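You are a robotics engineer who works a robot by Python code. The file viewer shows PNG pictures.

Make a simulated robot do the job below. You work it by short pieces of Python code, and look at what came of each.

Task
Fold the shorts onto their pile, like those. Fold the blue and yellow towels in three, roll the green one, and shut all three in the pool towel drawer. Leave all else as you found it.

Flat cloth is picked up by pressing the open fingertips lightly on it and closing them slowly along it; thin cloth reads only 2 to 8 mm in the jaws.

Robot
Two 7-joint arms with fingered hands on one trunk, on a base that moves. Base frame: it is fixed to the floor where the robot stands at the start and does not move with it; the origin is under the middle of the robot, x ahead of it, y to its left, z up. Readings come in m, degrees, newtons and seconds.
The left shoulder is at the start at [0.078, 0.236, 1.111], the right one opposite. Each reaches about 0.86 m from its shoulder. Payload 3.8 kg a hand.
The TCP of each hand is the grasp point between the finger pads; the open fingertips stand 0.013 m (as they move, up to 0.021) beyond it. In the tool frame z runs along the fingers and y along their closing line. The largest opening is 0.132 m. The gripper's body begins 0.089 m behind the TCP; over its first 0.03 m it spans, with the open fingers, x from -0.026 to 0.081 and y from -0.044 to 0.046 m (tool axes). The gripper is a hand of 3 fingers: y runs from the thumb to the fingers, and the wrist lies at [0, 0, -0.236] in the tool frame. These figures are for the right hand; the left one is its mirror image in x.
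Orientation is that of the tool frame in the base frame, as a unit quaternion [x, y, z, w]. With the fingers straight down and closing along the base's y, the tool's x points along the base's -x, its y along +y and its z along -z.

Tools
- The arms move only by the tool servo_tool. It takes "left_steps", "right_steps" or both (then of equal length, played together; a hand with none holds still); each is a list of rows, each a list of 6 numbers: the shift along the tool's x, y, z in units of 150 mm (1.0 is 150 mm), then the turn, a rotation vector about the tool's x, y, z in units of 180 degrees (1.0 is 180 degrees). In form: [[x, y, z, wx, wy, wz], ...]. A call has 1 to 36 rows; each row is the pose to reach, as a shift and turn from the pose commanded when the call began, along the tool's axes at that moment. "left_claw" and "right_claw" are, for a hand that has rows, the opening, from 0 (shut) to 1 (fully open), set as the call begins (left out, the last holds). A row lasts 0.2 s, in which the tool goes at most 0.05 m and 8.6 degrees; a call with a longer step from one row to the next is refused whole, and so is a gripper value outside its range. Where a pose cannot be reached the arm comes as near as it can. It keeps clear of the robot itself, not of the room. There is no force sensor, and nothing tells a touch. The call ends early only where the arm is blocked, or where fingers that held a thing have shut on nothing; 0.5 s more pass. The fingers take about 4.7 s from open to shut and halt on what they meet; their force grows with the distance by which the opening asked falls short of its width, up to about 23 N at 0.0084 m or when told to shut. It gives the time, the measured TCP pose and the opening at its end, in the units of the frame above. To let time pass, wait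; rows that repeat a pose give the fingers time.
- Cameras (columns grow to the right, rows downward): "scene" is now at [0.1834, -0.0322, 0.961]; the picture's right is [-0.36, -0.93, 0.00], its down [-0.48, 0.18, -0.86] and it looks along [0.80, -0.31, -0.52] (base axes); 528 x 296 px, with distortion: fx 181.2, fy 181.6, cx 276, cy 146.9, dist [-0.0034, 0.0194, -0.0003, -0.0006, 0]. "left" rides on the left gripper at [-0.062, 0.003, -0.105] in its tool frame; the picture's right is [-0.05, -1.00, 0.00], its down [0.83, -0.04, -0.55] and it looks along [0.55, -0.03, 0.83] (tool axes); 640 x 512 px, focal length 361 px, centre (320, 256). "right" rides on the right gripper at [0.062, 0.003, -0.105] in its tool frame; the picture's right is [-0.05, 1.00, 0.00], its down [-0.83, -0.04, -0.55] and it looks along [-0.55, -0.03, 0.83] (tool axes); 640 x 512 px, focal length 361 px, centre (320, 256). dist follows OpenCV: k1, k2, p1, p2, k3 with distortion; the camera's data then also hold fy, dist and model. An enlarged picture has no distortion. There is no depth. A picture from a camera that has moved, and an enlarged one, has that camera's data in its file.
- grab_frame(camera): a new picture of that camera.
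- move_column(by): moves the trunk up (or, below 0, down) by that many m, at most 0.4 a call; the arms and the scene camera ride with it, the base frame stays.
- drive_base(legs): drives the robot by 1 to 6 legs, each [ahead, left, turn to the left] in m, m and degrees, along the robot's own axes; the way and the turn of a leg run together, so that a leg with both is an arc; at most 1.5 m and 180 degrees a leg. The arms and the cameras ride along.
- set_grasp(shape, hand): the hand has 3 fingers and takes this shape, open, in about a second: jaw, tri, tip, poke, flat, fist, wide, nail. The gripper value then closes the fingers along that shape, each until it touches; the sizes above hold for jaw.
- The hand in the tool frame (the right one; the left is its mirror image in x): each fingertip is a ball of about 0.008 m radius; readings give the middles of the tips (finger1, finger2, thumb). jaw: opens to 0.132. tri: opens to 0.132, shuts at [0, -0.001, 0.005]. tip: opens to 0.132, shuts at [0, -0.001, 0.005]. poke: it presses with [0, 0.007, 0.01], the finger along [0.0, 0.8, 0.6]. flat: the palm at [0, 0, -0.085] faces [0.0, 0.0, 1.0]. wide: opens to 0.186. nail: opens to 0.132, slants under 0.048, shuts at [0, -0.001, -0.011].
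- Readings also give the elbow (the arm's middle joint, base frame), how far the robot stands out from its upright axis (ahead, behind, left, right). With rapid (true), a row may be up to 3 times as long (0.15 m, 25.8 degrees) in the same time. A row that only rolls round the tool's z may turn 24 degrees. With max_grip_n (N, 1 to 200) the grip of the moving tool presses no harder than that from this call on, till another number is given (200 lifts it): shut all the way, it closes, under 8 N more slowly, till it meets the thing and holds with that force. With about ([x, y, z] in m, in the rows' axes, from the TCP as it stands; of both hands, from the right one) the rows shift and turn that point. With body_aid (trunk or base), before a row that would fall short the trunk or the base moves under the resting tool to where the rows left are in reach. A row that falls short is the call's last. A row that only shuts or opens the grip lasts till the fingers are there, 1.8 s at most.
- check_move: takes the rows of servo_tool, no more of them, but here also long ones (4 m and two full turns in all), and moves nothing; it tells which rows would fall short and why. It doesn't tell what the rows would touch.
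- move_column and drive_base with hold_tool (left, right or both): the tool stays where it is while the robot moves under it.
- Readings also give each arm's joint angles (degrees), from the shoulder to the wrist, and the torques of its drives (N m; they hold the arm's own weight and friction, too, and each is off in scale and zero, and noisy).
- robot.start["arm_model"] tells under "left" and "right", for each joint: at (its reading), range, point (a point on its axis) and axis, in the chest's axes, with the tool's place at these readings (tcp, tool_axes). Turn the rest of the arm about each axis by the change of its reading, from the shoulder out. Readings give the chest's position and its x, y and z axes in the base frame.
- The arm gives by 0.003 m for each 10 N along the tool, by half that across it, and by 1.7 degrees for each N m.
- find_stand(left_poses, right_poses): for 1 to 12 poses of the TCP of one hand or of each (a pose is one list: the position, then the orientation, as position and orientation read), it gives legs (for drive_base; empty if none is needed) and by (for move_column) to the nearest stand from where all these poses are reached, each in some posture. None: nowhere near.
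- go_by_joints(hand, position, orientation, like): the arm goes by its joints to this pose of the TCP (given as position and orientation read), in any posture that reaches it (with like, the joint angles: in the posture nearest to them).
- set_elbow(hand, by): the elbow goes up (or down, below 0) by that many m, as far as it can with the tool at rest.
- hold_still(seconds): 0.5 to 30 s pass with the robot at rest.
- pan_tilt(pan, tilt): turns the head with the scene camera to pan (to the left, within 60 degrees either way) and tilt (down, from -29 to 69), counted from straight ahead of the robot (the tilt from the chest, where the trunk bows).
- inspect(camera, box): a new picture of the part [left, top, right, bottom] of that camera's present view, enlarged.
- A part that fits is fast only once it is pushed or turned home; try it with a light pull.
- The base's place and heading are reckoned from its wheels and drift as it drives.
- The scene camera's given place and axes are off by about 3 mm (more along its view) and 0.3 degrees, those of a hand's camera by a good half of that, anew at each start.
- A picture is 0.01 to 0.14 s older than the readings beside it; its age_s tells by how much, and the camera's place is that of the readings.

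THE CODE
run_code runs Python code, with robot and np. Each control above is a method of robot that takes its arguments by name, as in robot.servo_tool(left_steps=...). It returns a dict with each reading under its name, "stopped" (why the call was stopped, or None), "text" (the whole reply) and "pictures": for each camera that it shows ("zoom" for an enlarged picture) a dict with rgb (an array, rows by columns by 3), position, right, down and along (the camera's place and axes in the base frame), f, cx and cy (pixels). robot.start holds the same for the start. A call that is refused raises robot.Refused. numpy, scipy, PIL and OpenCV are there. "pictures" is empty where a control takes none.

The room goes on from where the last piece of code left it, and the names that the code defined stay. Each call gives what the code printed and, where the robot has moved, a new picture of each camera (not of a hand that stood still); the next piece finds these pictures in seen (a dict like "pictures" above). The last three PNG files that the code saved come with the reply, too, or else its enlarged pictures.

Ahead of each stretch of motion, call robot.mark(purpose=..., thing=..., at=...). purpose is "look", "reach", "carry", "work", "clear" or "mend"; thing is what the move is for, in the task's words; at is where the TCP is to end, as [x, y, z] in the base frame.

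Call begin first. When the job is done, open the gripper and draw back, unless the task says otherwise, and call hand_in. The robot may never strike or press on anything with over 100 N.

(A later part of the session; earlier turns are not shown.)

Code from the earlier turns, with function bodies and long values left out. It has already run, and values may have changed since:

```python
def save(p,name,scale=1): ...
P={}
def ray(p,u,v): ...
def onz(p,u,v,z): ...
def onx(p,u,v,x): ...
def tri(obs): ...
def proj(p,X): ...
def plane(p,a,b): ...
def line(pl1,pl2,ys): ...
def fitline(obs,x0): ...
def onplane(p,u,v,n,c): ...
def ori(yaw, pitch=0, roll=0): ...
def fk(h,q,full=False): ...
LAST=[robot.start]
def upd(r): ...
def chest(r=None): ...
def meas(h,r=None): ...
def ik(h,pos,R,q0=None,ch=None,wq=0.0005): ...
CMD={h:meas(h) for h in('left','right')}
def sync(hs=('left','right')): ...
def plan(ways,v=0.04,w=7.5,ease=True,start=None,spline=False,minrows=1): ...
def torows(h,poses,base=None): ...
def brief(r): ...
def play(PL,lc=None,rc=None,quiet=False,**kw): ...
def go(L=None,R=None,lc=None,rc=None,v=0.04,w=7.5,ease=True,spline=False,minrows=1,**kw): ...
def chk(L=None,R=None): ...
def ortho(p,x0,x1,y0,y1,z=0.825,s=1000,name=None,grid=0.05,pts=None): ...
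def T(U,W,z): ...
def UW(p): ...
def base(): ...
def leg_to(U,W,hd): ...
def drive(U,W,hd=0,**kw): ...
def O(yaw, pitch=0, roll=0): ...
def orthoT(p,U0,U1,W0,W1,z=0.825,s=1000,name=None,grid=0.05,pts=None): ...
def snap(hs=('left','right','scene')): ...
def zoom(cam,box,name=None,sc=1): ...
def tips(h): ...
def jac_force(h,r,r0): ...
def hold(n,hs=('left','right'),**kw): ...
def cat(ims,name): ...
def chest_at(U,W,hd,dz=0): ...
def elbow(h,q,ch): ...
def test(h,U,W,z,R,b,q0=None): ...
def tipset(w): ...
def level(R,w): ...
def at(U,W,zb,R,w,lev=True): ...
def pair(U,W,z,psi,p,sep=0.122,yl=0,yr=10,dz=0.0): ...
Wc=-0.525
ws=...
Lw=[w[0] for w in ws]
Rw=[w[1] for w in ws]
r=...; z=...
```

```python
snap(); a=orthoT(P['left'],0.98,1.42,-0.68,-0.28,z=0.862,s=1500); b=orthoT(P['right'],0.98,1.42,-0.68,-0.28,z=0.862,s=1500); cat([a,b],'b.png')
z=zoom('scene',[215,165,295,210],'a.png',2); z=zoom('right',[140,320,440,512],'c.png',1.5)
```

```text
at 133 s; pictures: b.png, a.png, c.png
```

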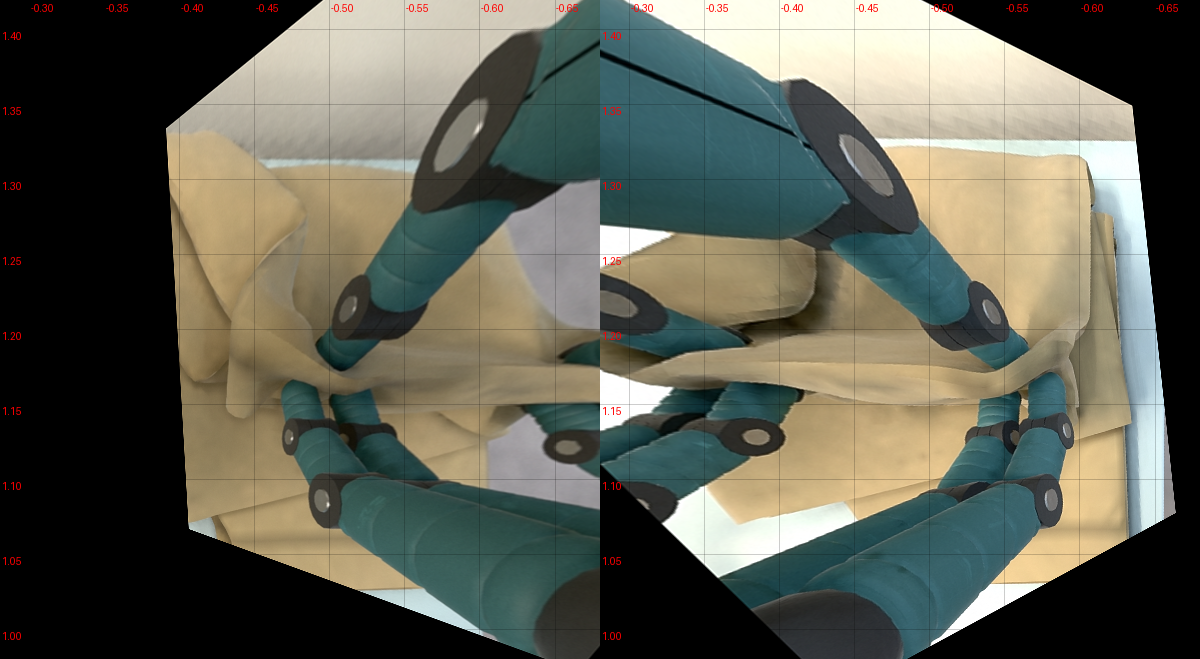

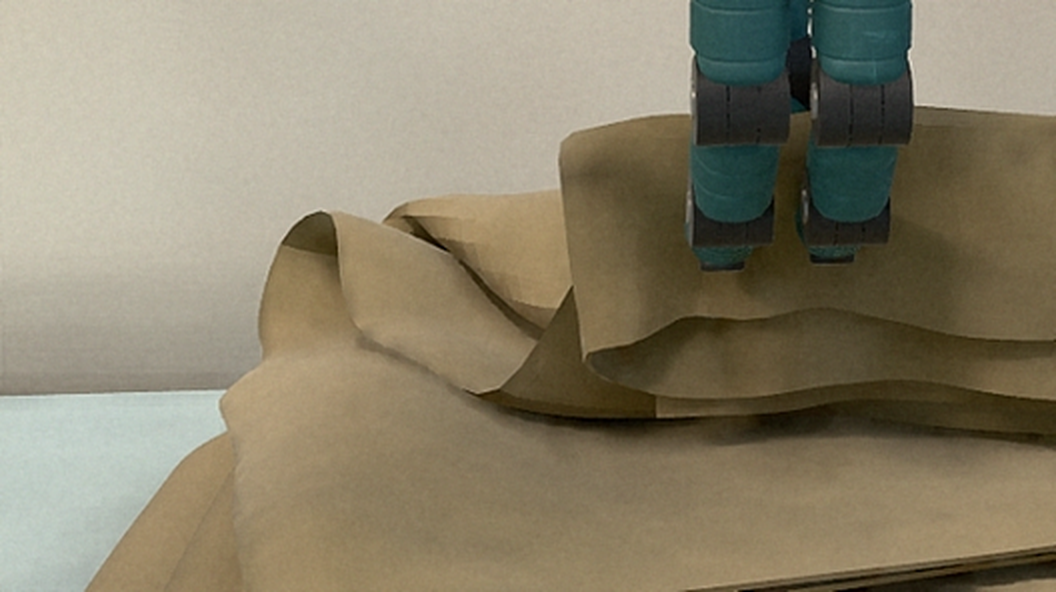

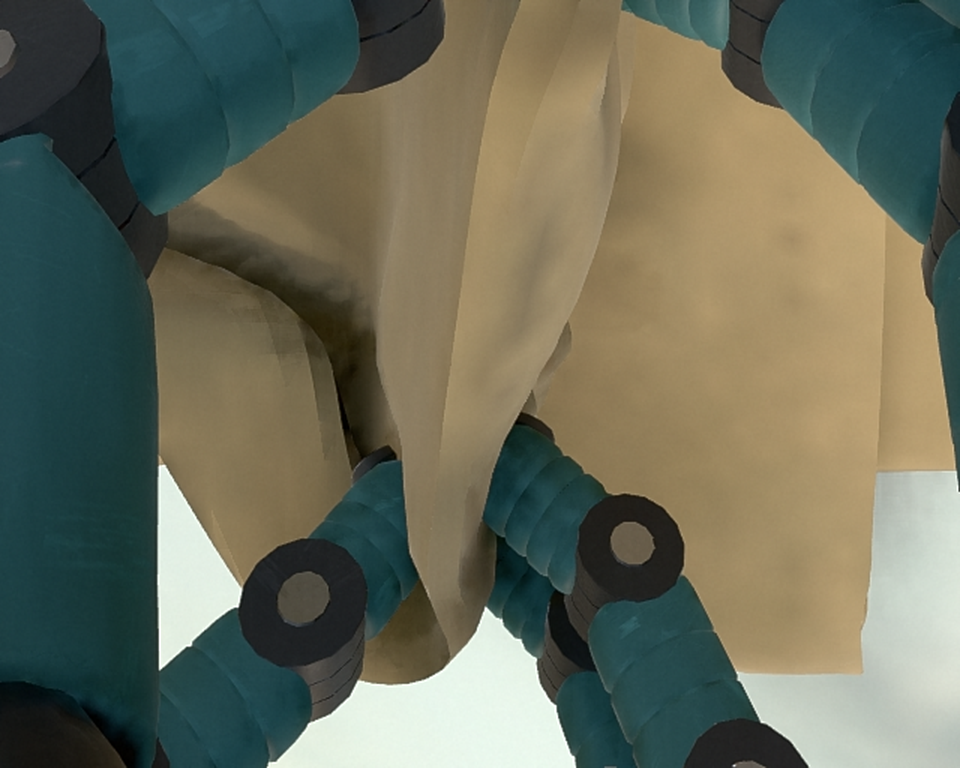

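```python
ws=[pair(1.125,Wc+0.003,0.905,92,12,sep=0.125),pair(1.10,Wc+0.004,0.888,94,3,sep=0.126)]
Lw=[w[0] for w in ws];Rw=[w[1] for w in ws]
r=go(L=Lw,R=Rw,v=0.012,w=4,spline=True)
z=zoom('scene',[190,150,380,257],'a.png',2)
```

```text
t 135.3 
 l p[1.0479, -0.5616, 0.889] err(mm)[ 0.3 -2.4  1. ] 0.2deg w 0.0032 q[114, 22, -74, 43, -92, 89, 56] elb[ 0.85 -0.32  1.12]
 r p[1.0445, -0.6847, 0.8893] err(mm)[-0.   0.5  1.3] 0.6deg w 0.0055 q[111, 38, -77, 52, -87, 86, 17] elb[ 0.75 -0.79  1.13]
 base [0.4214, -0.4265, -11.9] chest [0.452, -0.434, 1.1045] stopped: None
at 135 s; pictures: scene, right, left, a.png
```

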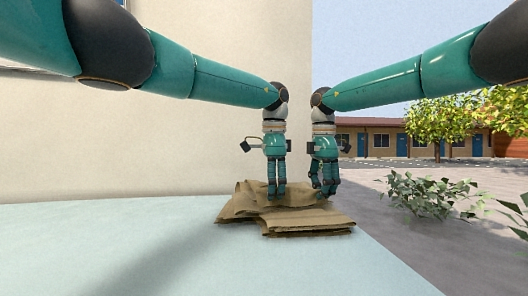

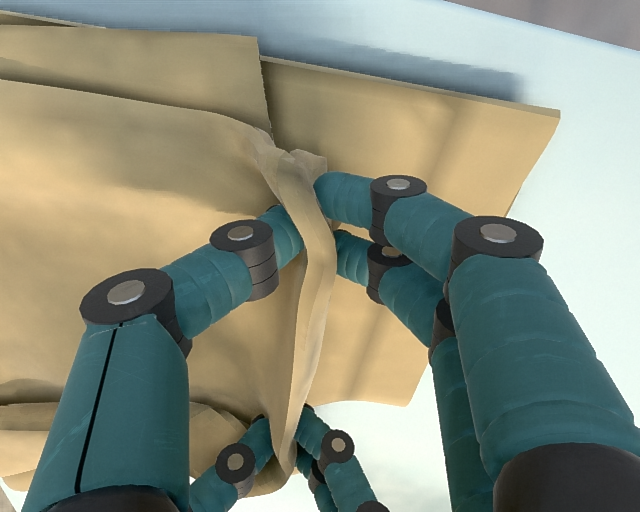

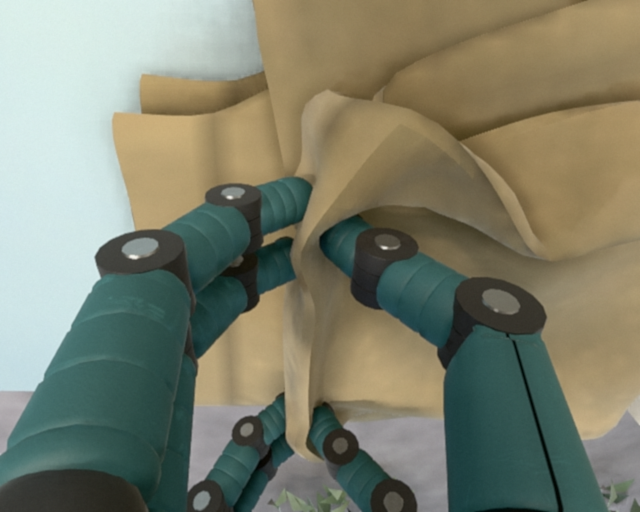

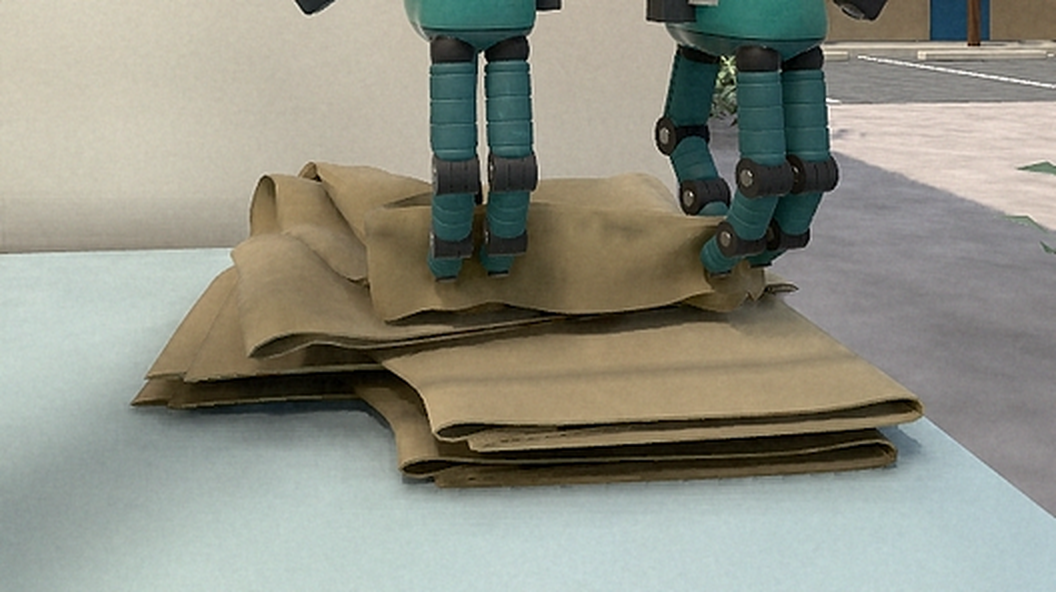

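```python
ws=[pair(1.135,Wc+0.003,0.95,91,20),pair(1.21,Wc+0.01,1.06,90,45),pair(1.21,Wc+0.02,1.19,90,58),pair(1.16,Wc+0.03,1.30,90,60)]
Lw=[w[0] for w in ws];Rw=[w[1] for w in ws]
r=chk(L=Lw,R=Rw)
if 'every row' in r['text']:
    robot.mark(purpose='mend',thing='shorts, lay them flat again to free the trapped side edge',at=list(T(0.82,-0.07,0.87)))
    r=go(L=Lw,R=Rw,v=0.028,w=6,spline=True)
    z=zoom('scene',[170,120,400,249],'a.png',2)
    r=drive(0.457,-0.10)
    print(UW(CMD['left'][0]),UW(CMD['right'][0]))
```

```text
every row is in reach
left fingertips at the last pose, as now bent (base frame): [[1.116, -0.53, 1.29], [1.111, -0.553, 1.288], [1.12, -0.542, 1.306]]
right fingertips at the last pose, as now bent (base frame): [[1.103, -0.676, 1.296], [1.104, -0.652, 1.291], [1.111, -0.662, 1.309]]
t 139.8 
 l p[1.1131, -0.5425, 1.299] err(mm)[-0.9 -1.3 -1. ] 0.3deg w 0.0029 q[143, 38, -76, 63, -117, 83, 62] elb[ 0.81 -0.27  1.3 ]
 r p[1.1026, -0.6631, 1.2994] err(mm)[ 0.1 -0.4 -0.6] 0.1deg w 0.0052 q[138, 52, -71, 71, -111, 72, 37] elb[ 0.69 -0.81  1.28]
 base [0.4214, -0.4265, -11.9] chest [0.4515, -0.434, 1.1062] stopped: None
leg [-0.019  0.284  6.5  ] took 4.0 now UW [ 0.4558 -0.103 ] hd -0.1 None chest [0.4768, -0.1492, 1.1063]
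[ 1.1582 -0.0734  1.2991] [ 1.1723 -0.1937  1.2991]
at 144 s; pictures: scene, right, left, a.png
```

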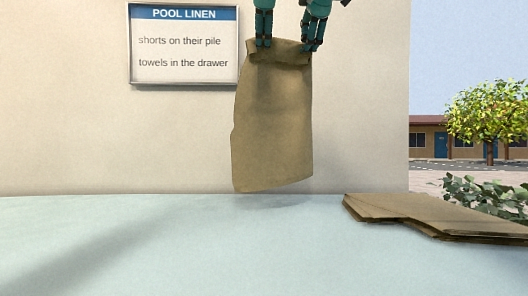

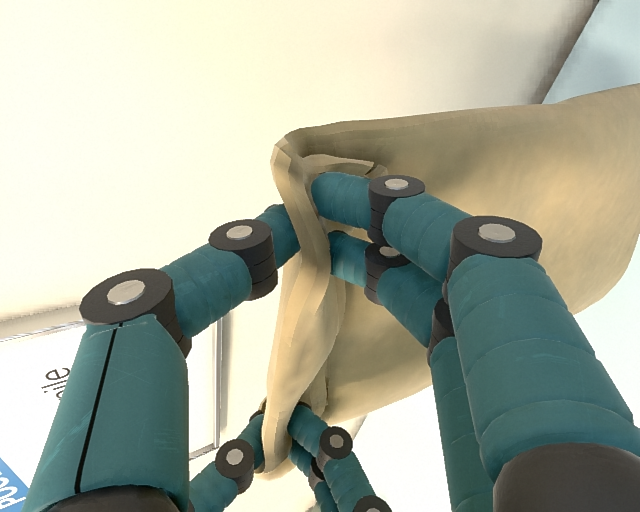

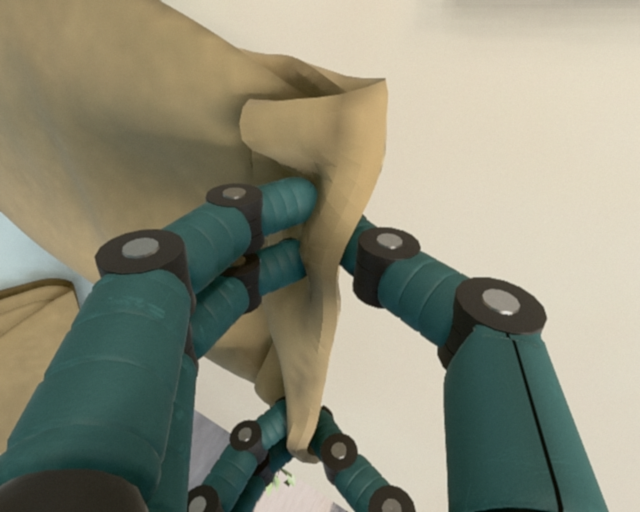

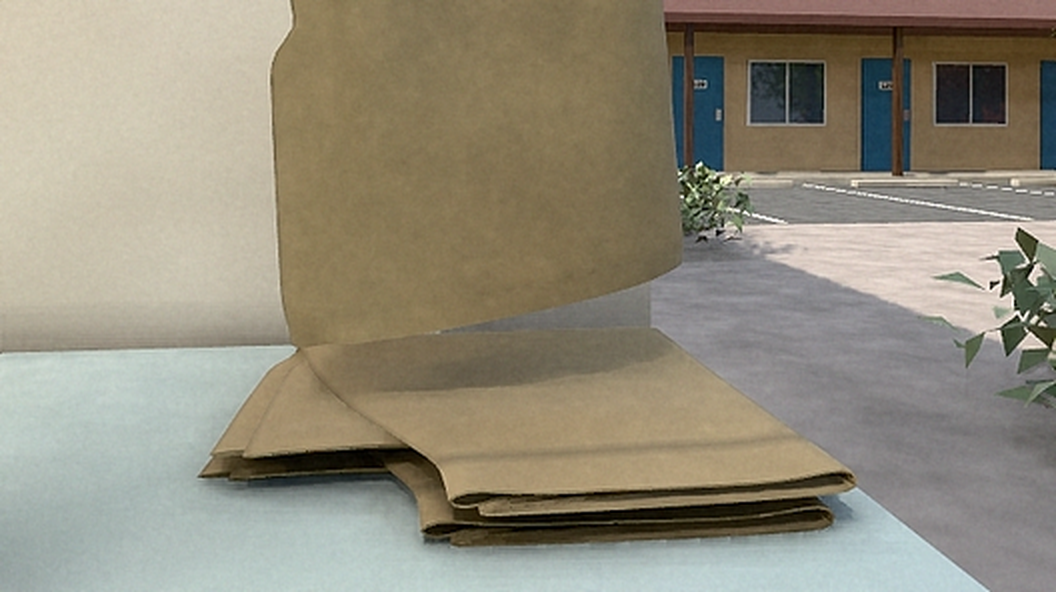

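```python
W2=-0.125
ws=[pair(1.24,W2+0.02,1.275,90,65,dz=-0.002),pair(1.235,W2+0.02,1.23,90,60,dz=-0.002),pair(1.165,W2+0.015,1.185,90,48,dz=-0.002),pair(1.05,W2+0.01,1.125,90,30),pair(0.92,W2,1.0,90,12),pair(0.79,W2,0.895,90,0),pair(0.80,W2,0.862,90,0)]
Lw=[w[0] for w in ws];Rw=[w[1] for w in ws]
r=chk(L=Lw,R=Rw)
if 'every row' in r['text']:
    r=go(L=Lw,R=Rw,v=0.028,w=6,spline=True)
    upd(robot.pan_tilt(pan=0,tilt=15))
```

```text
every row is in reach
left fingertips at the last pose, as now bent (base frame): [[0.783, -0.126, 0.856], [0.781, -0.15, 0.858], [0.8, -0.14, 0.858]]
right fingertips at the last pose, as now bent (base frame): [[0.776, -0.272, 0.859], [0.774, -0.248, 0.858], [0.792, -0.259, 0.859]]
t 152.6 
 l p[0.7894, -0.1392, 0.8625] err(mm)[-1.  -0.2  0.5] 0.2deg w 0.0029 q[109, 47, -79, 127, -91, 84, 104] elb[0.86 0.15 1.13]
 r p[0.778, -0.2597, 0.862] err(mm)[-0.9  0.8  0. ] 0.2deg w 0.0052 q[107, 55, -79, 132, -91, 83, 91] elb[ 0.77 -0.56  1.13]
 base [0.4441, -0.1453, -5.5] chest [0.4764, -0.1493, 1.1066] stopped: None
at 154 s; pictures: scene, right, left
```

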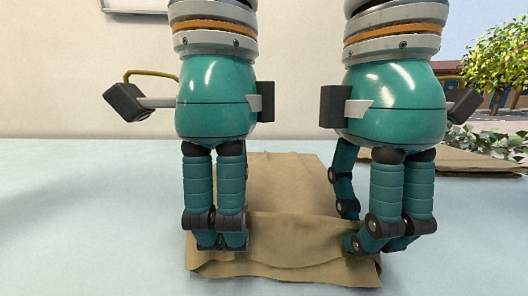

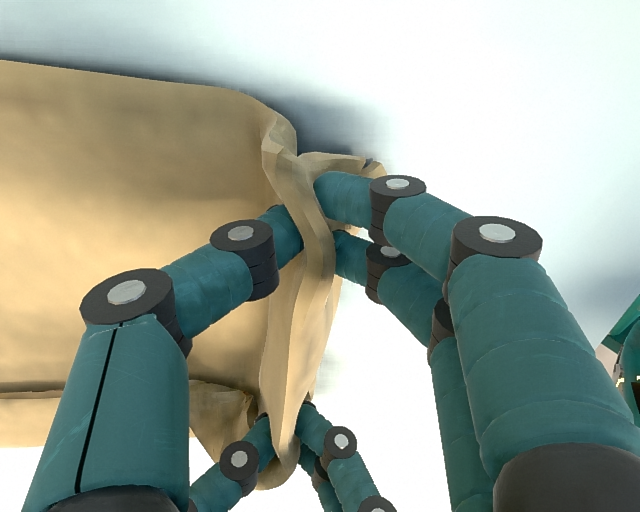

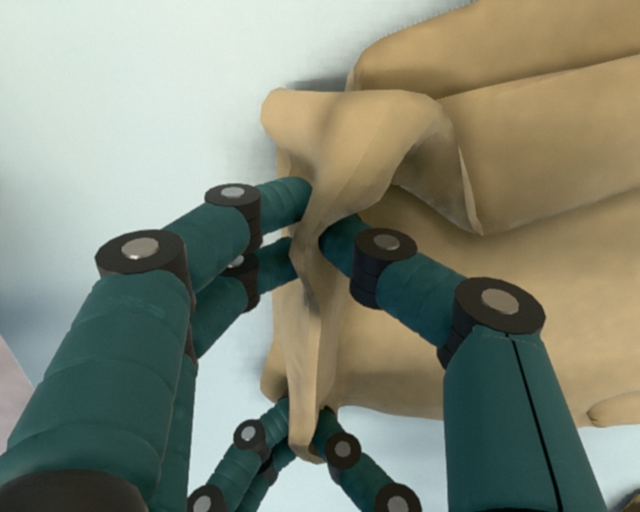

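```python
robot.mark(purpose='clear',thing='shorts',at=list(T(0.9,0.0,1.05)))
r=hold(1,lc=0.55,rc=0.55,quiet=True)
print(r['left_grip_width'],r['right_grip_width'],r['t'])
r=go(L=[(T(0.805,-0.06,0.92),O(90,0)),(T(0.93,0.06,1.03),O(90,0))],R=[(T(0.805,-0.19,0.92),O(100,0)),(T(0.95,-0.22,1.03),O(90,0))],spline=True)
snap(); a=orthoT(P['left'],0.65,1.35,-0.35,0.2,z=0.828,s=1200); b=orthoT(P['right'],0.65,1.35,-0.35,0.2,z=0.828,s=1200); cat([a,b],'b.png')
z=zoom('scene',[120,120,420,288],'a.png',2)
```

```text
0.0725 0.0722 154.8
t 157.1 
 l p[0.9313, -0.0282, 1.0297] err(mm)[-0.2 -0.4 -0.3] 0.2deg w 0.0725 q[117, 67, -66, 104, -73, 101, 66] elb[0.81 0.24 1.2 ]
 r p[0.9252, -0.3078, 1.0303] err(mm)[0.1 0.6 0.3] 0.2deg w 0.0725 q[121, 58, -70, 96, -73, 100, 67] elb[ 0.76 -0.55  1.21]
 base [0.4441, -0.1453, -5.5] chest [0.4766, -0.1493, 1.1065] stopped: None
at 157 s; pictures: scene, right, left, b.png, a.png
```

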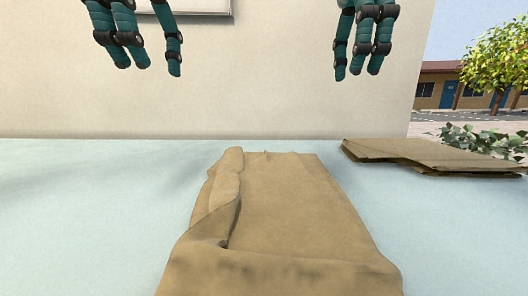

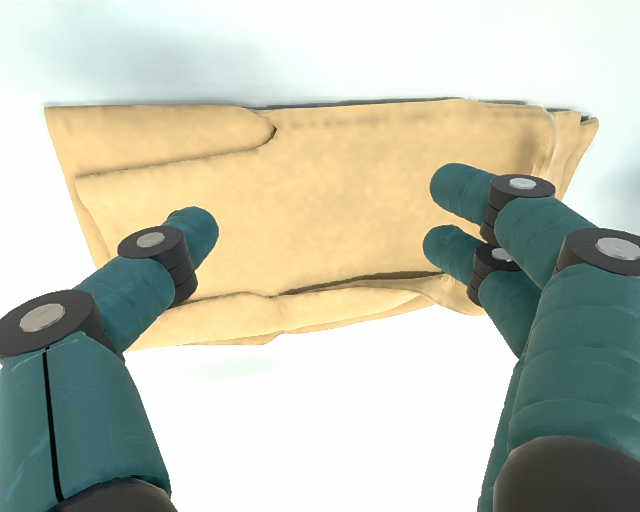

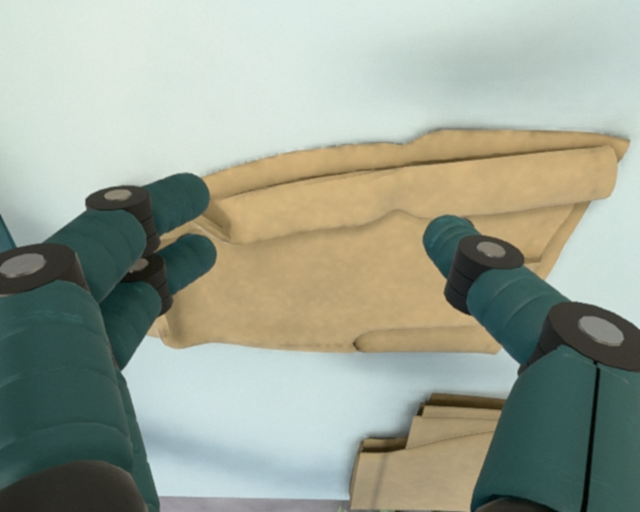

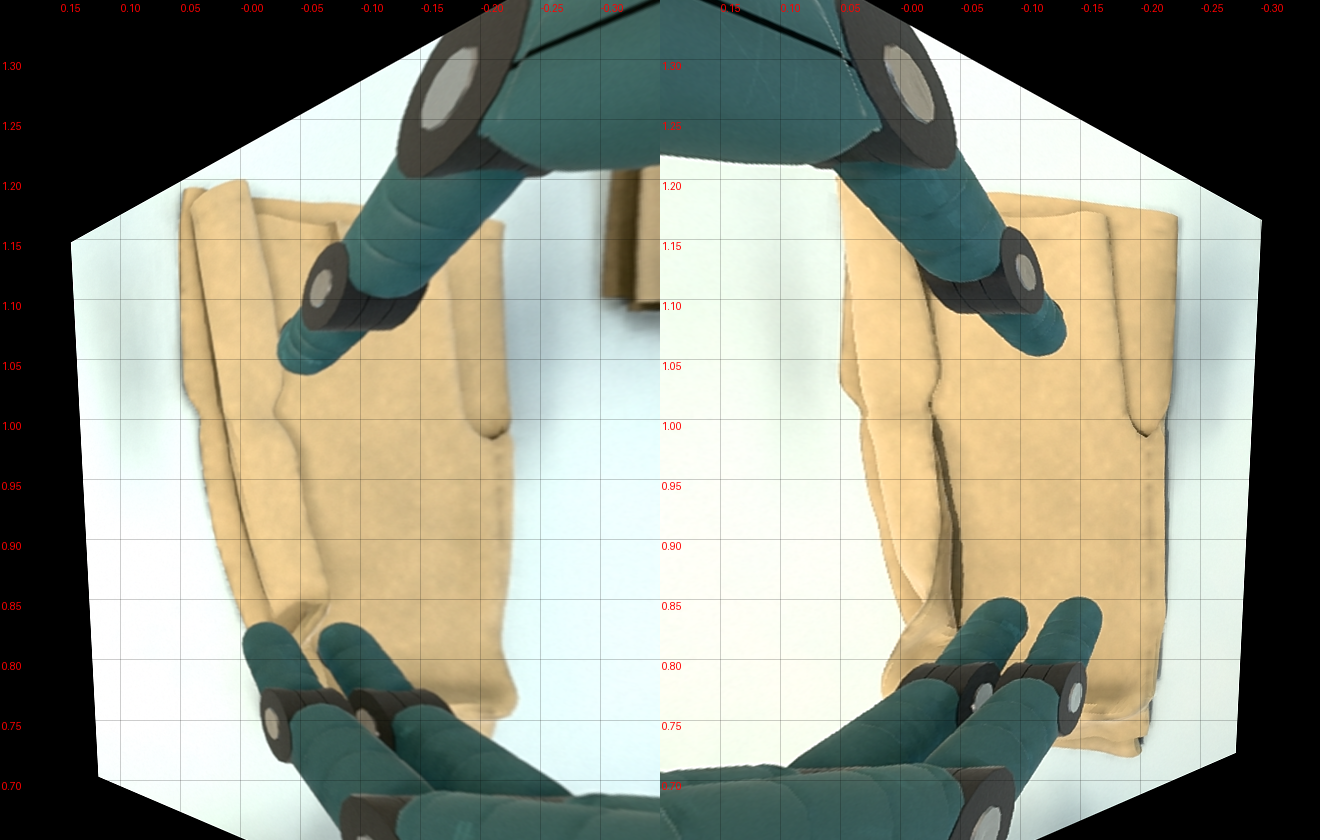

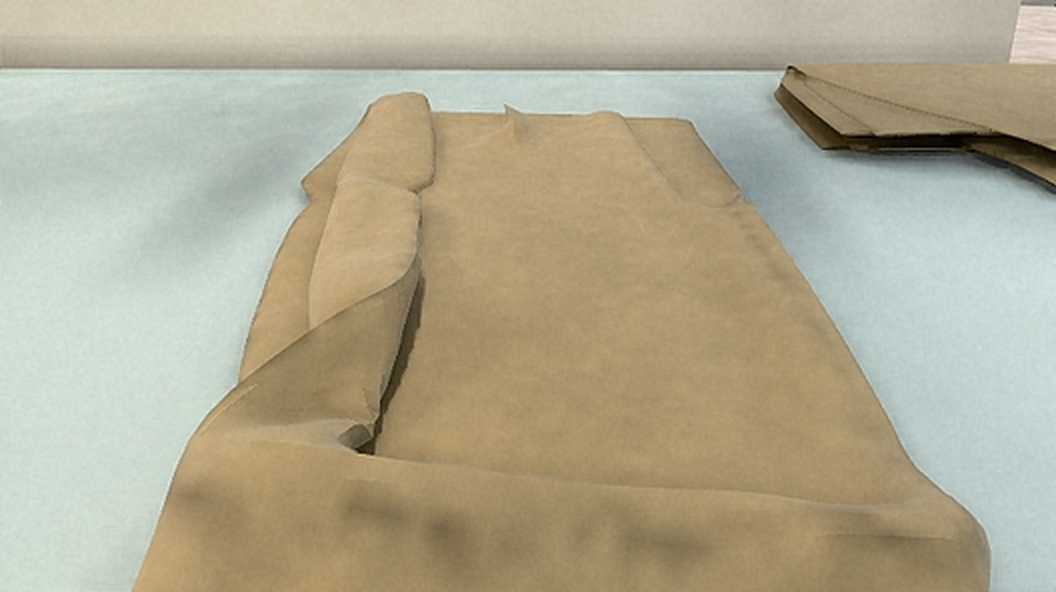

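```python
Lw=[at(1.08,-0.05,0.90,O(90,0,-10),.09),at(1.11,-0.07,0.83,O(90,0,-12),.09),at(1.11,0.02,0.829,O(90,0,-10),.09),at(1.11,0.115,0.829,O(90,0,-8),.09)]
Rw=[at(0.92,-0.14,0.90,O(90,0),.11),at(0.92,-0.115,0.833,O(90,0),.11),at(0.92,-0.03,0.832,O(90,0),.11),at(0.92,0.065,0.832,O(90,0),.11)]
r=chk(L=Lw,R=Rw)
if 'every row' in r['text']:
    robot.mark(purpose='mend',thing='shorts, brush the turned edge flat',at=list(Lw[-1][0]))
    r=go(L=Lw[:2],R=Rw[:2],lc=0.09/.132,rc=0.11/.132,v=0.03,spline=True)
    r=go(L=Lw[2:],R=Rw[2:],v=0.015,spline=True)
    z=zoom('scene',[120,100,420,268],'a.png',2)
```

```text
every row is in reach
left fingertips at the last pose, as now bent (base frame): [[1.073, 0.025, 0.837], [1.07, 0.001, 0.84], [1.162, 0.004, 0.837]]
right fingertips at the last pose, as now bent (base frame): [[0.877, -0.029, 0.84], [0.879, -0.005, 0.84], [0.967, -0.026, 0.84]]
t 160.0 
 l p[1.0985, -0.174, 0.8437] err(mm)[ 0.   0.1 -0.1] 0.4deg w 0.0876 q[106, 27, -71, 40, -84, 82, 34] elb[0.86 0.04 1.09]
 r p[0.9052, -0.2006, 0.8459] err(mm)[0.1 0.5 0.3] 0.3deg w 0.1090 q[109, 40, -81, 98, -89, 83, 82] elb[ 0.81 -0.48  1.12]
 base [0.4441, -0.1454, -5.5] chest [0.4759, -0.1492, 1.1075] stopped: None
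t 163.3 
 l p[1.1166, 0.0098, 0.8426] err(mm)[ 0.7 -0.2  0.2] 0.1deg w 0.0879 q[100, 48, -71, 52, -84, 85, 25] elb[0.86 0.17 1.09]
 r p[0.9218, -0.0217, 0.845] err(mm)[-0.2  0.2  0.4] 0.3deg w 0.1093 q[116, 8, -80, 62, -88, 85, 78] elb[ 0.81 -0.3   1.11]
 base [0.4441, -0.1454, -5.5] chest [0.476, -0.1492, 1.1074] stopped: None
at 163 s; pictures: scene, right, left, a.png
```

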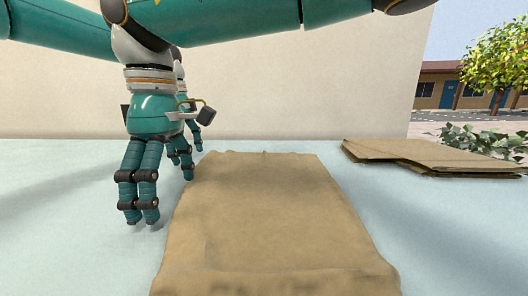

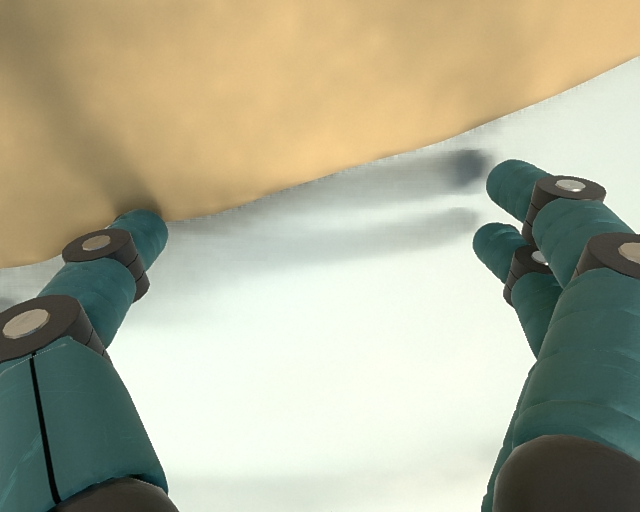

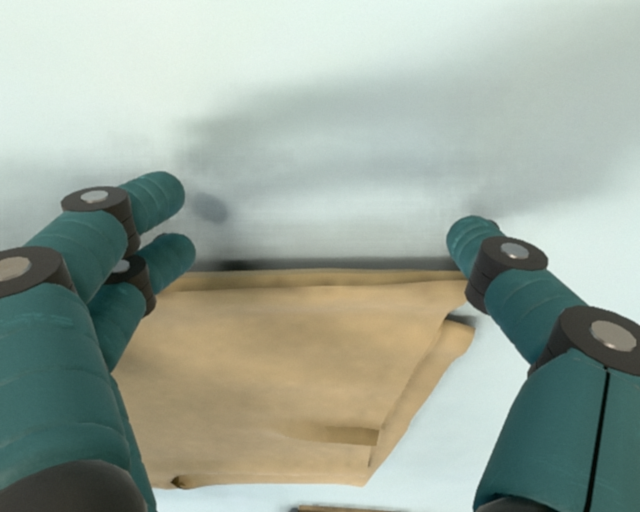

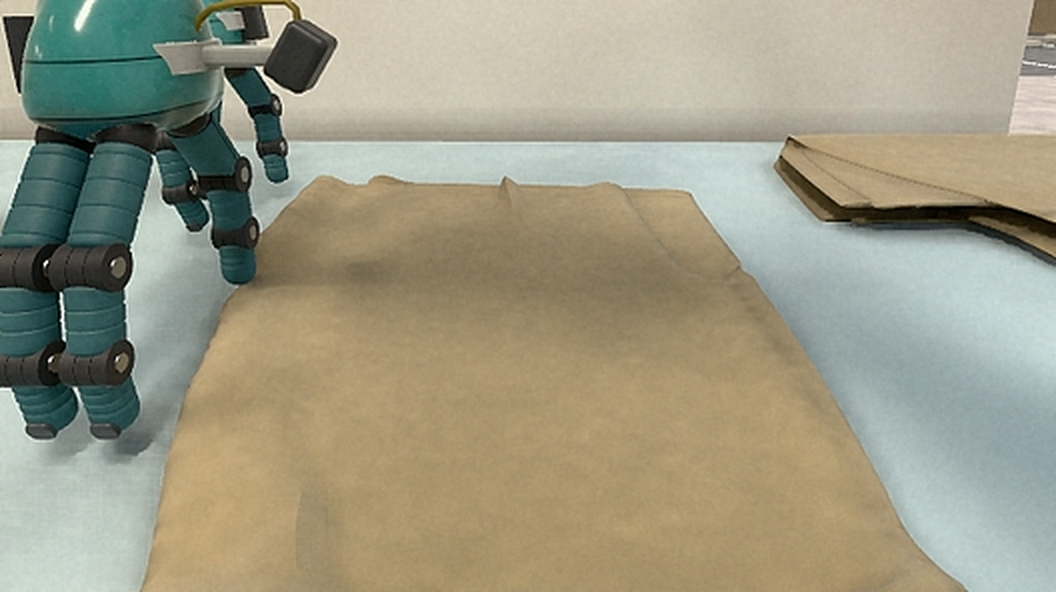

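```python
Lw=[(T(1.09,0.115,0.90),O(90,0,-6)),(T(1.02,0.08,0.94),O(90,0)),at(0.968,0.005,0.90,O(90,0),.058)]
Rw=[(T(0.92,0.05,0.90),O(90,0)),(T(0.94,-0.10,0.94),O(90,0)),at(0.968,-0.178,0.90,O(90,0),.058)]
r=chk(L=Lw,R=Rw)
if 'every row' in r['text']:
    robot.mark(purpose='reach',thing='shorts, cross-fold line',at=list(Lw[-1][0]))
    r=go(L=Lw,R=Rw,lc=0.44,rc=0.44,v=0.03,spline=True)
    snap(); a=orthoT(P['left'],0.7,1.25,-0.3,0.15,z=0.828,s=1400,pts=list(tips('left'))); b=orthoT(P['right'],0.7,1.25,-0.3,0.15,z=0.828,s=1400,pts=list(tips('right'))); cat([a,b],'b.png')
    orthoT(P['scene'],0.7,1.25,-0.3,0.15,z=0.828,s=1400,name='a.png')
```

```text
every row is in reach
left fingertips at the last pose, as now bent (base frame): [[0.913, -0.07, 0.908], [0.912, -0.094, 0.908], [1.018, -0.092, 0.908]]
right fingertips at the last pose, as now bent (base frame): [[0.883, -0.274, 0.909], [0.885, -0.25, 0.909], [1.01, -0.274, 0.908]]
t 166.2 
 l p[0.9646, -0.0863, 0.9122] err(mm)[ 0.4 -0.2 -0.4] 0.3deg w 0.0574 q[109, 54, -73, 97, -84, 91, 67] elb[0.85 0.19 1.14]
 r p[0.9465, -0.268, 0.9128] err(mm)[-0.5  0.3  0.2] 0.3deg w 0.0577 q[110, 49, -74, 94, -84, 90, 69] elb[ 0.79 -0.52  1.15]
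 base [0.4441, -0.1453, -5.5] chest [0.4763, -0.1493, 1.1064] stopped: None
at 166 s; pictures: scene, right, left, b.png, a.png
```

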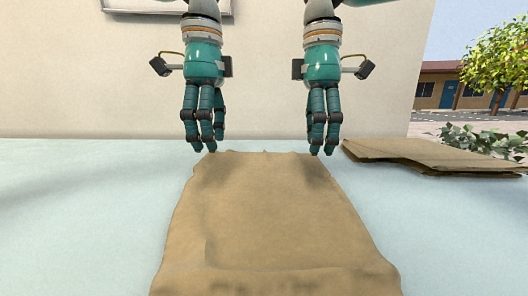

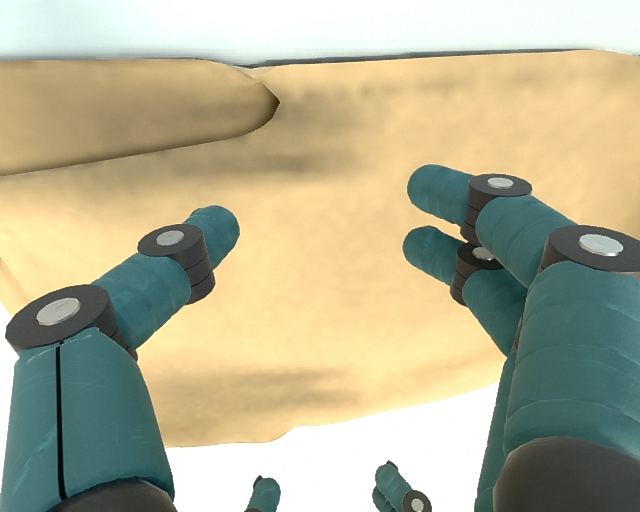

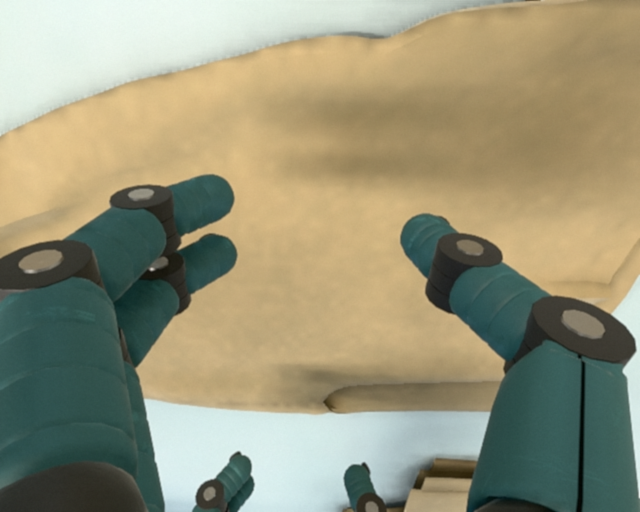

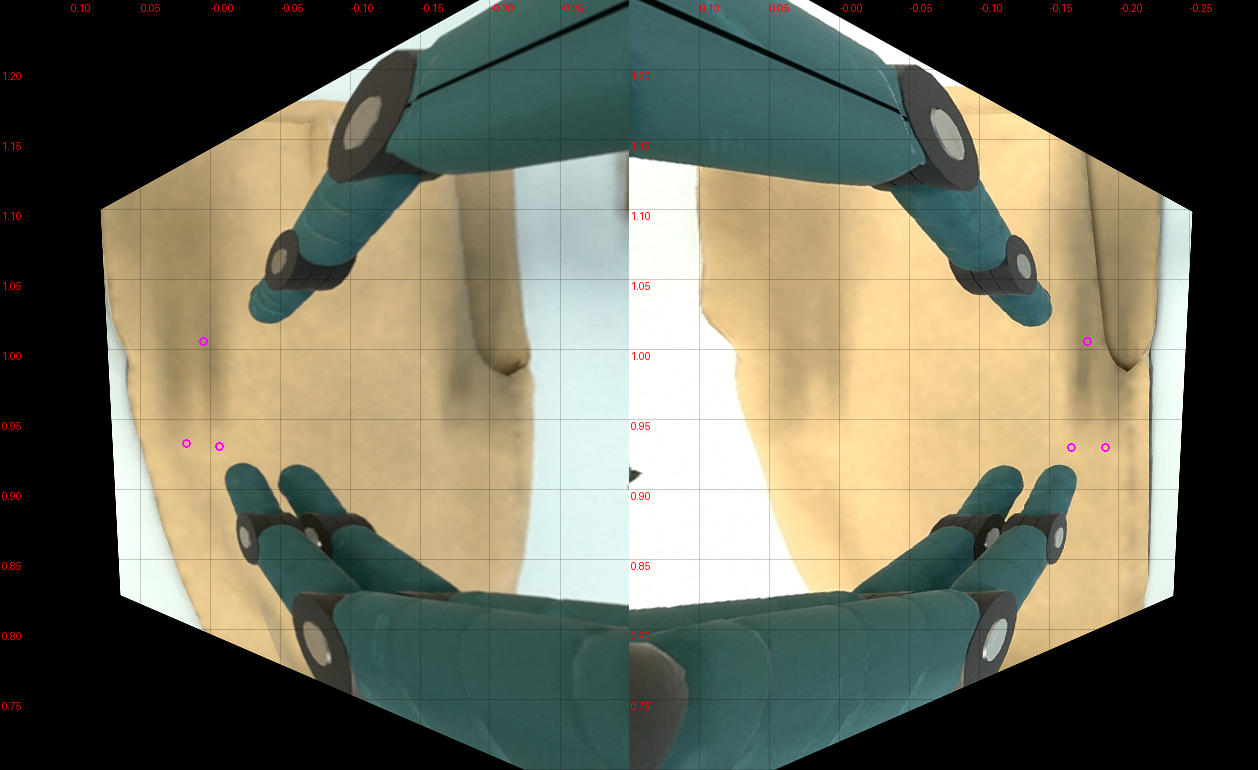

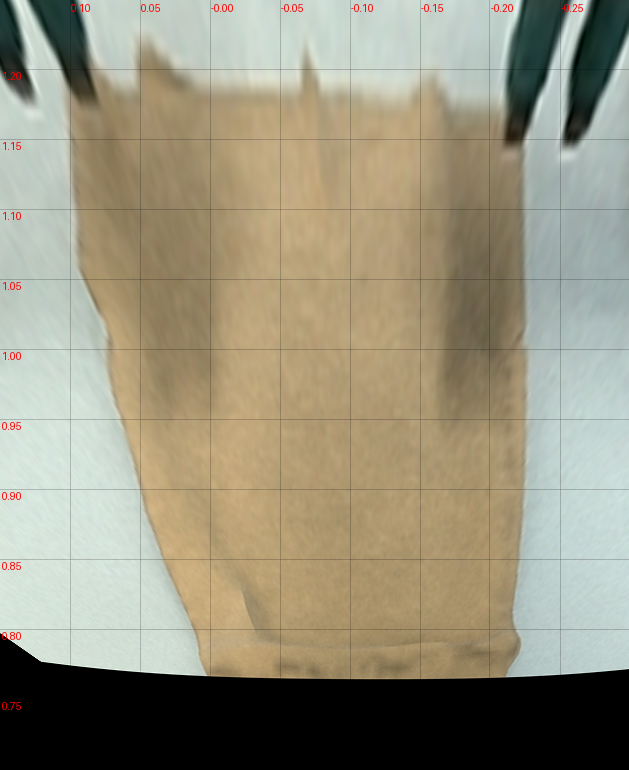

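```python
r0=LAST[0]
Lw=[at(0.972,0.006,0.84,O(90),.058),at(0.972,0.006,0.8205,O(90),.058)];Rw=[at(0.97,-0.178,0.842,O(90),.058),at(0.97,-0.178,0.8235,O(90),.058)]
r=go(L=Lw,R=Rw,v=0.015)
print(jac_force('left',r,r0),jac_force('right',r,r0))
def zerr(h): return meas(h)[0][2]-CMD[h][0][2]
def pinch(hs=('left','right'),want=0.0025,**kw):
    # trim the press, then close
    adj={h:(CMD[h][0]+[0,0,zerr(h)-want],CMD[h][1]) for h in hs if not(want-0.0013<zerr(h)<want+0.002)}
    if adj:
        play({h:[adj.get(h,CMD[h])] for h in hs},quiet=True); print('trim',{h:round(zerr(h)*1000,1) for h in hs})
    r=hold(1,hs=hs,lc=0,rc=0,quiet=True,**kw)
    for _ in range(3):
        if max(r[h+'_grip_width'] for h in hs)>0.012: r=hold(1,hs=hs,lc=0,rc=0,quiet=True)
    brief(r); return r
if min(zerr('left'),zerr('right'))>0.0005:
    robot.mark(purpose='work',thing='shorts, pinch the cross-fold line',at=list(Lw[-1][0]))
    r=pinch(); z=zoom('scene',[160,120,380,243],'a.png',2)
```

```text
t 168.0 
 l p[0.9685, -0.0858, 0.8345] err(mm)[ 0.2 -0.3  1.4] 0.4deg w 0.0577 q[101, 52, -76, 96, -91, 84, 66] elb[0.85 0.19 1.1 ]
 r p[0.949, -0.2682, 0.8389] err(mm)[0.1 0.3 2.8] 0.2deg w 0.0577 q[104, 46, -78, 93, -90, 84, 69] elb[ 0.79 -0.52  1.11]
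 base [0.4441, -0.1454, -5.5] chest [0.4752, -0.1493, 1.1071] stopped: None
[ 0.  -0.5  1.6] [1.3 0.2 2.8]
t 171.2 
 l p[0.9681, -0.0863, 0.8349] err(mm)[-0.2 -0.8  1.8] 0.3deg w 0.0075 q[102, 52, -76, 96, -91, 84, 66] elb[0.85 0.19 1.1 ]
 r p[0.9492, -0.2677, 0.8389] err(mm)[0.3 0.8 2.8] 0.1deg w 0.0081 q[104, 46, -78, 93, -90, 84, 69] elb[ 0.79 -0.52  1.11]
 base [0.4442, -0.1453, -5.5] chest [0.4755, -0.1492, 1.1069] stopped: None
at 171 s; pictures: scene, right, left, a.png
```

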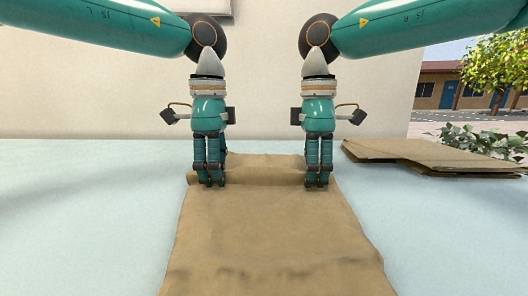

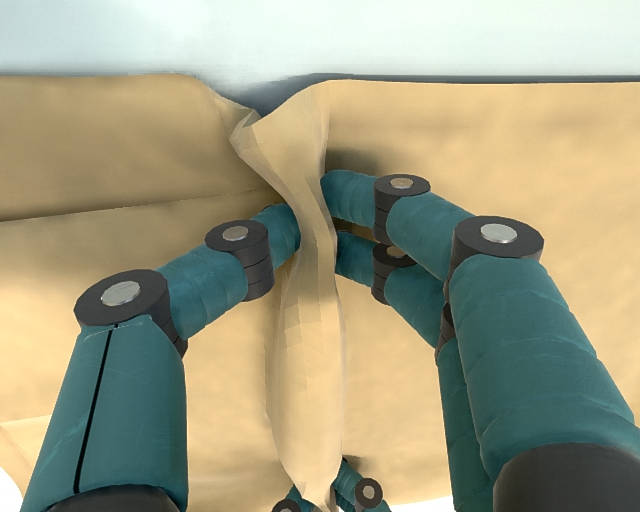

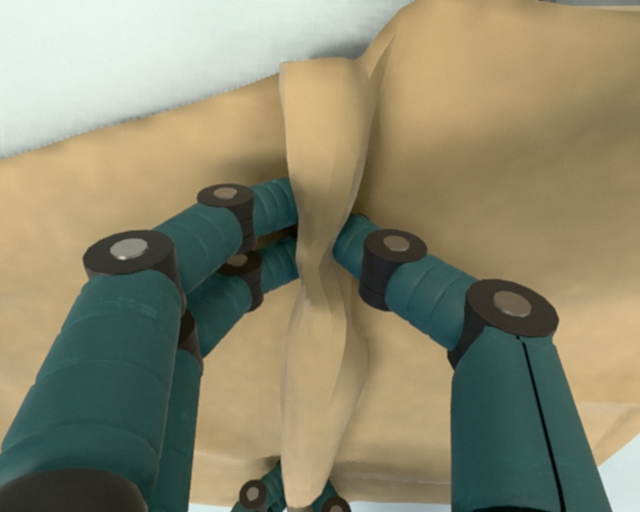

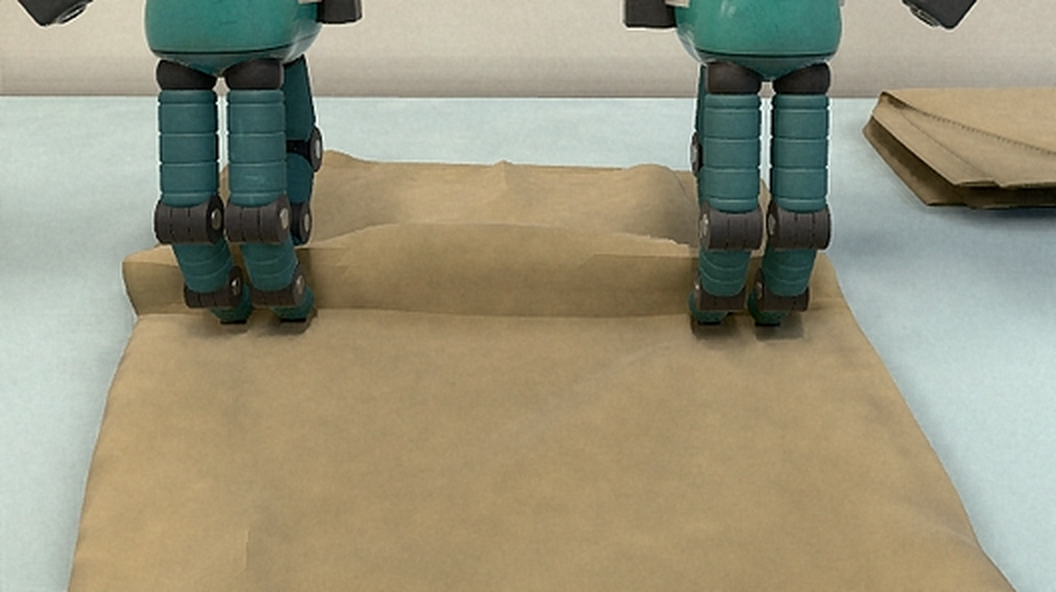

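```python
def pr(U,W,z,p,sep=0.186,psi=90,dz=0): return pair(U,W,z,psi,p,sep=sep,yr=0,dz=dz)
ws=[pr(0.965,-0.086,0.90,2),pr(0.95,-0.086,1.04,12),pr(0.93,-0.086,1.13,22)]
Lw=[w[0] for w in ws];Rw=[w[1] for w in ws]
robot.mark(purpose='carry',thing='shorts to their pile',at=list(T(1.26,-0.40,0.905)))
r=go(L=Lw,R=Rw,v=0.03,spline=True)
snap(); save(P['scene'],'a.png',2)
```

```text
t 174.3 
 l p[0.9269, -0.0812, 1.1296] err(mm)[ 0.4 -0.6 -0.4] 0.3deg w 0.0072 q[130, 64, -63, 111, -81, 101, 78] elb[0.81 0.21 1.26]
 r p[0.9089, -0.2649, 1.1303] err(mm)[-0.1  0.8  0.3] 0.3deg w 0.0075 q[133, 58, -65, 108, -81, 101, 81] elb[ 0.75 -0.53  1.27]
 base [0.4441, -0.1453, -5.5] chest [0.4767, -0.1493, 1.1061] stopped: None
at 175 s; pictures: scene, right, left, a.png
```

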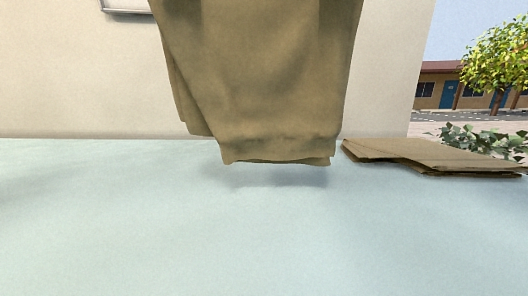

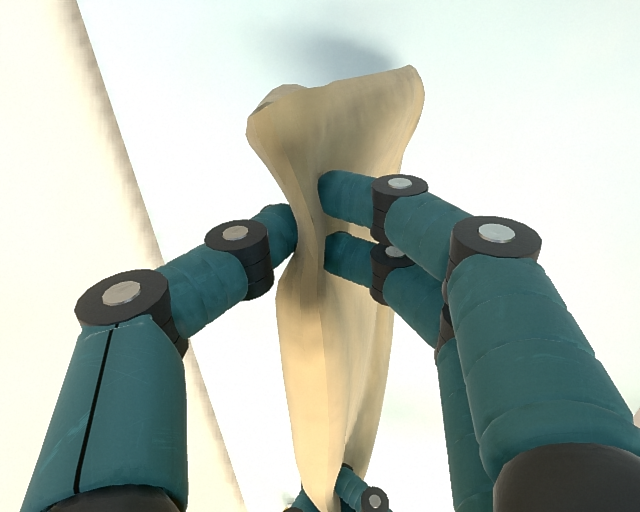

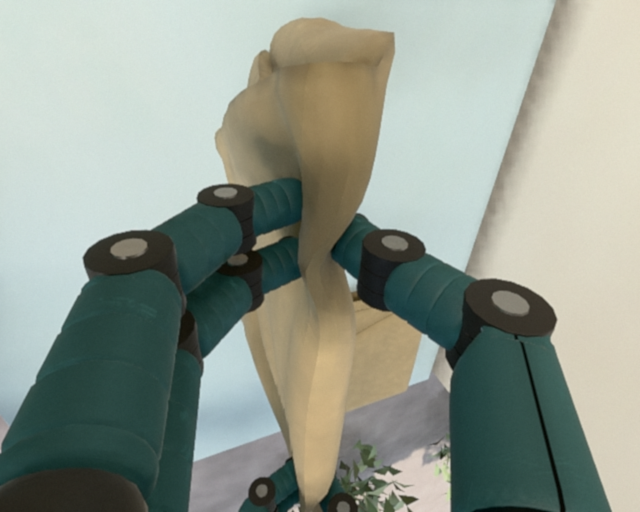

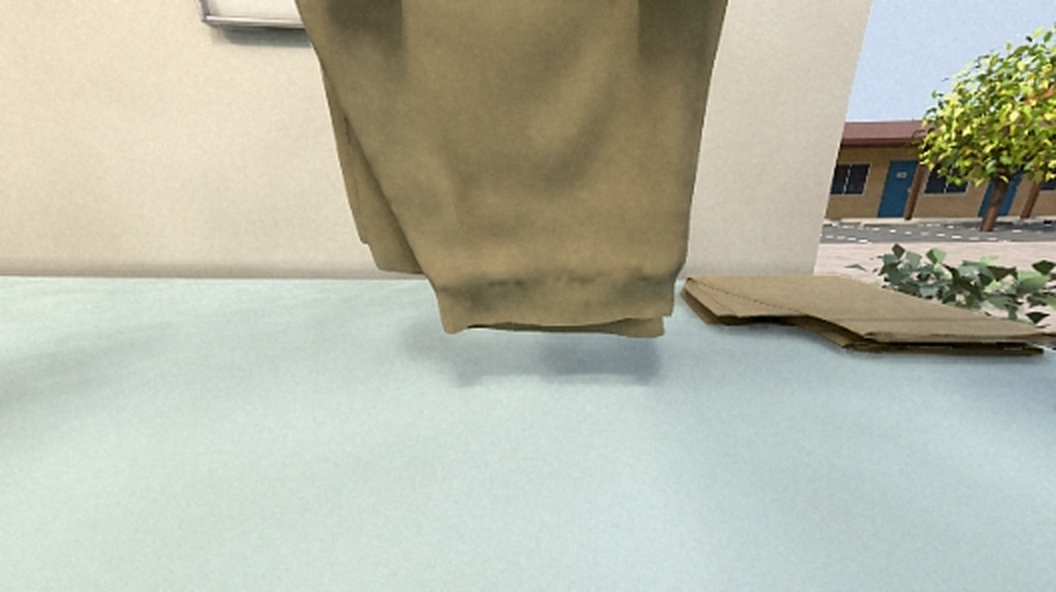

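```python
r=drive(0.455,-0.365,-4)
Wc=-0.487
ws=[pr(0.87,Wc+0.02,1.095,22),pr(0.90,Wc+0.012,1.05,22),pr(0.975,Wc+0.005,0.995,24),pr(1.07,Wc,0.985,28),pr(1.15,Wc,0.975,33)]
Lw=[w[0] for w in ws];Rw=[w[1] for w in ws]
r=chk(L=Lw,R=Rw)
if 'every row' in r['text']:
    r=go(L=Lw,R=Rw,v=0.02,spline=True)
    z=zoom('scene',[170,90,400,219],'a.png',2)
```

```text
leg [ 0.009 -0.262 -3.9  ] took 6.7 now UW [ 0.4526 -0.3659] hd -4.2 None chest [0.4496, -0.4133, 1.1063]
every row is in reach
left fingertips at the last pose, as now bent (base frame): [[1.103, -0.488, 0.965], [1.103, -0.512, 0.966], [1.117, -0.501, 0.979]]
right fingertips at the last pose, as now bent (base frame): [[1.087, -0.697, 0.967], [1.088, -0.673, 0.968], [1.103, -0.687, 0.98]]
t 186.4 
 l p[1.1081, -0.5014, 0.9756] err(mm)[ 0.3 -0.9  0.6] 0.1deg w 0.0070 q[120, 35, -81, 70, -110, 76, 68] elb[ 0.85 -0.22  1.17]
 r p[1.0895, -0.6853, 0.9744] err(mm)[-0.8  0.4 -0.6] 0.4deg w 0.0075 q[109, 56, -72, 81, -109, 71, 48] elb[ 0.72 -0.84  1.15]
 base [0.4161, -0.4072, -9.6] chest [0.4493, -0.4138, 1.1063] stopped: None
at 187 s; pictures: scene, right, left, a.png
```

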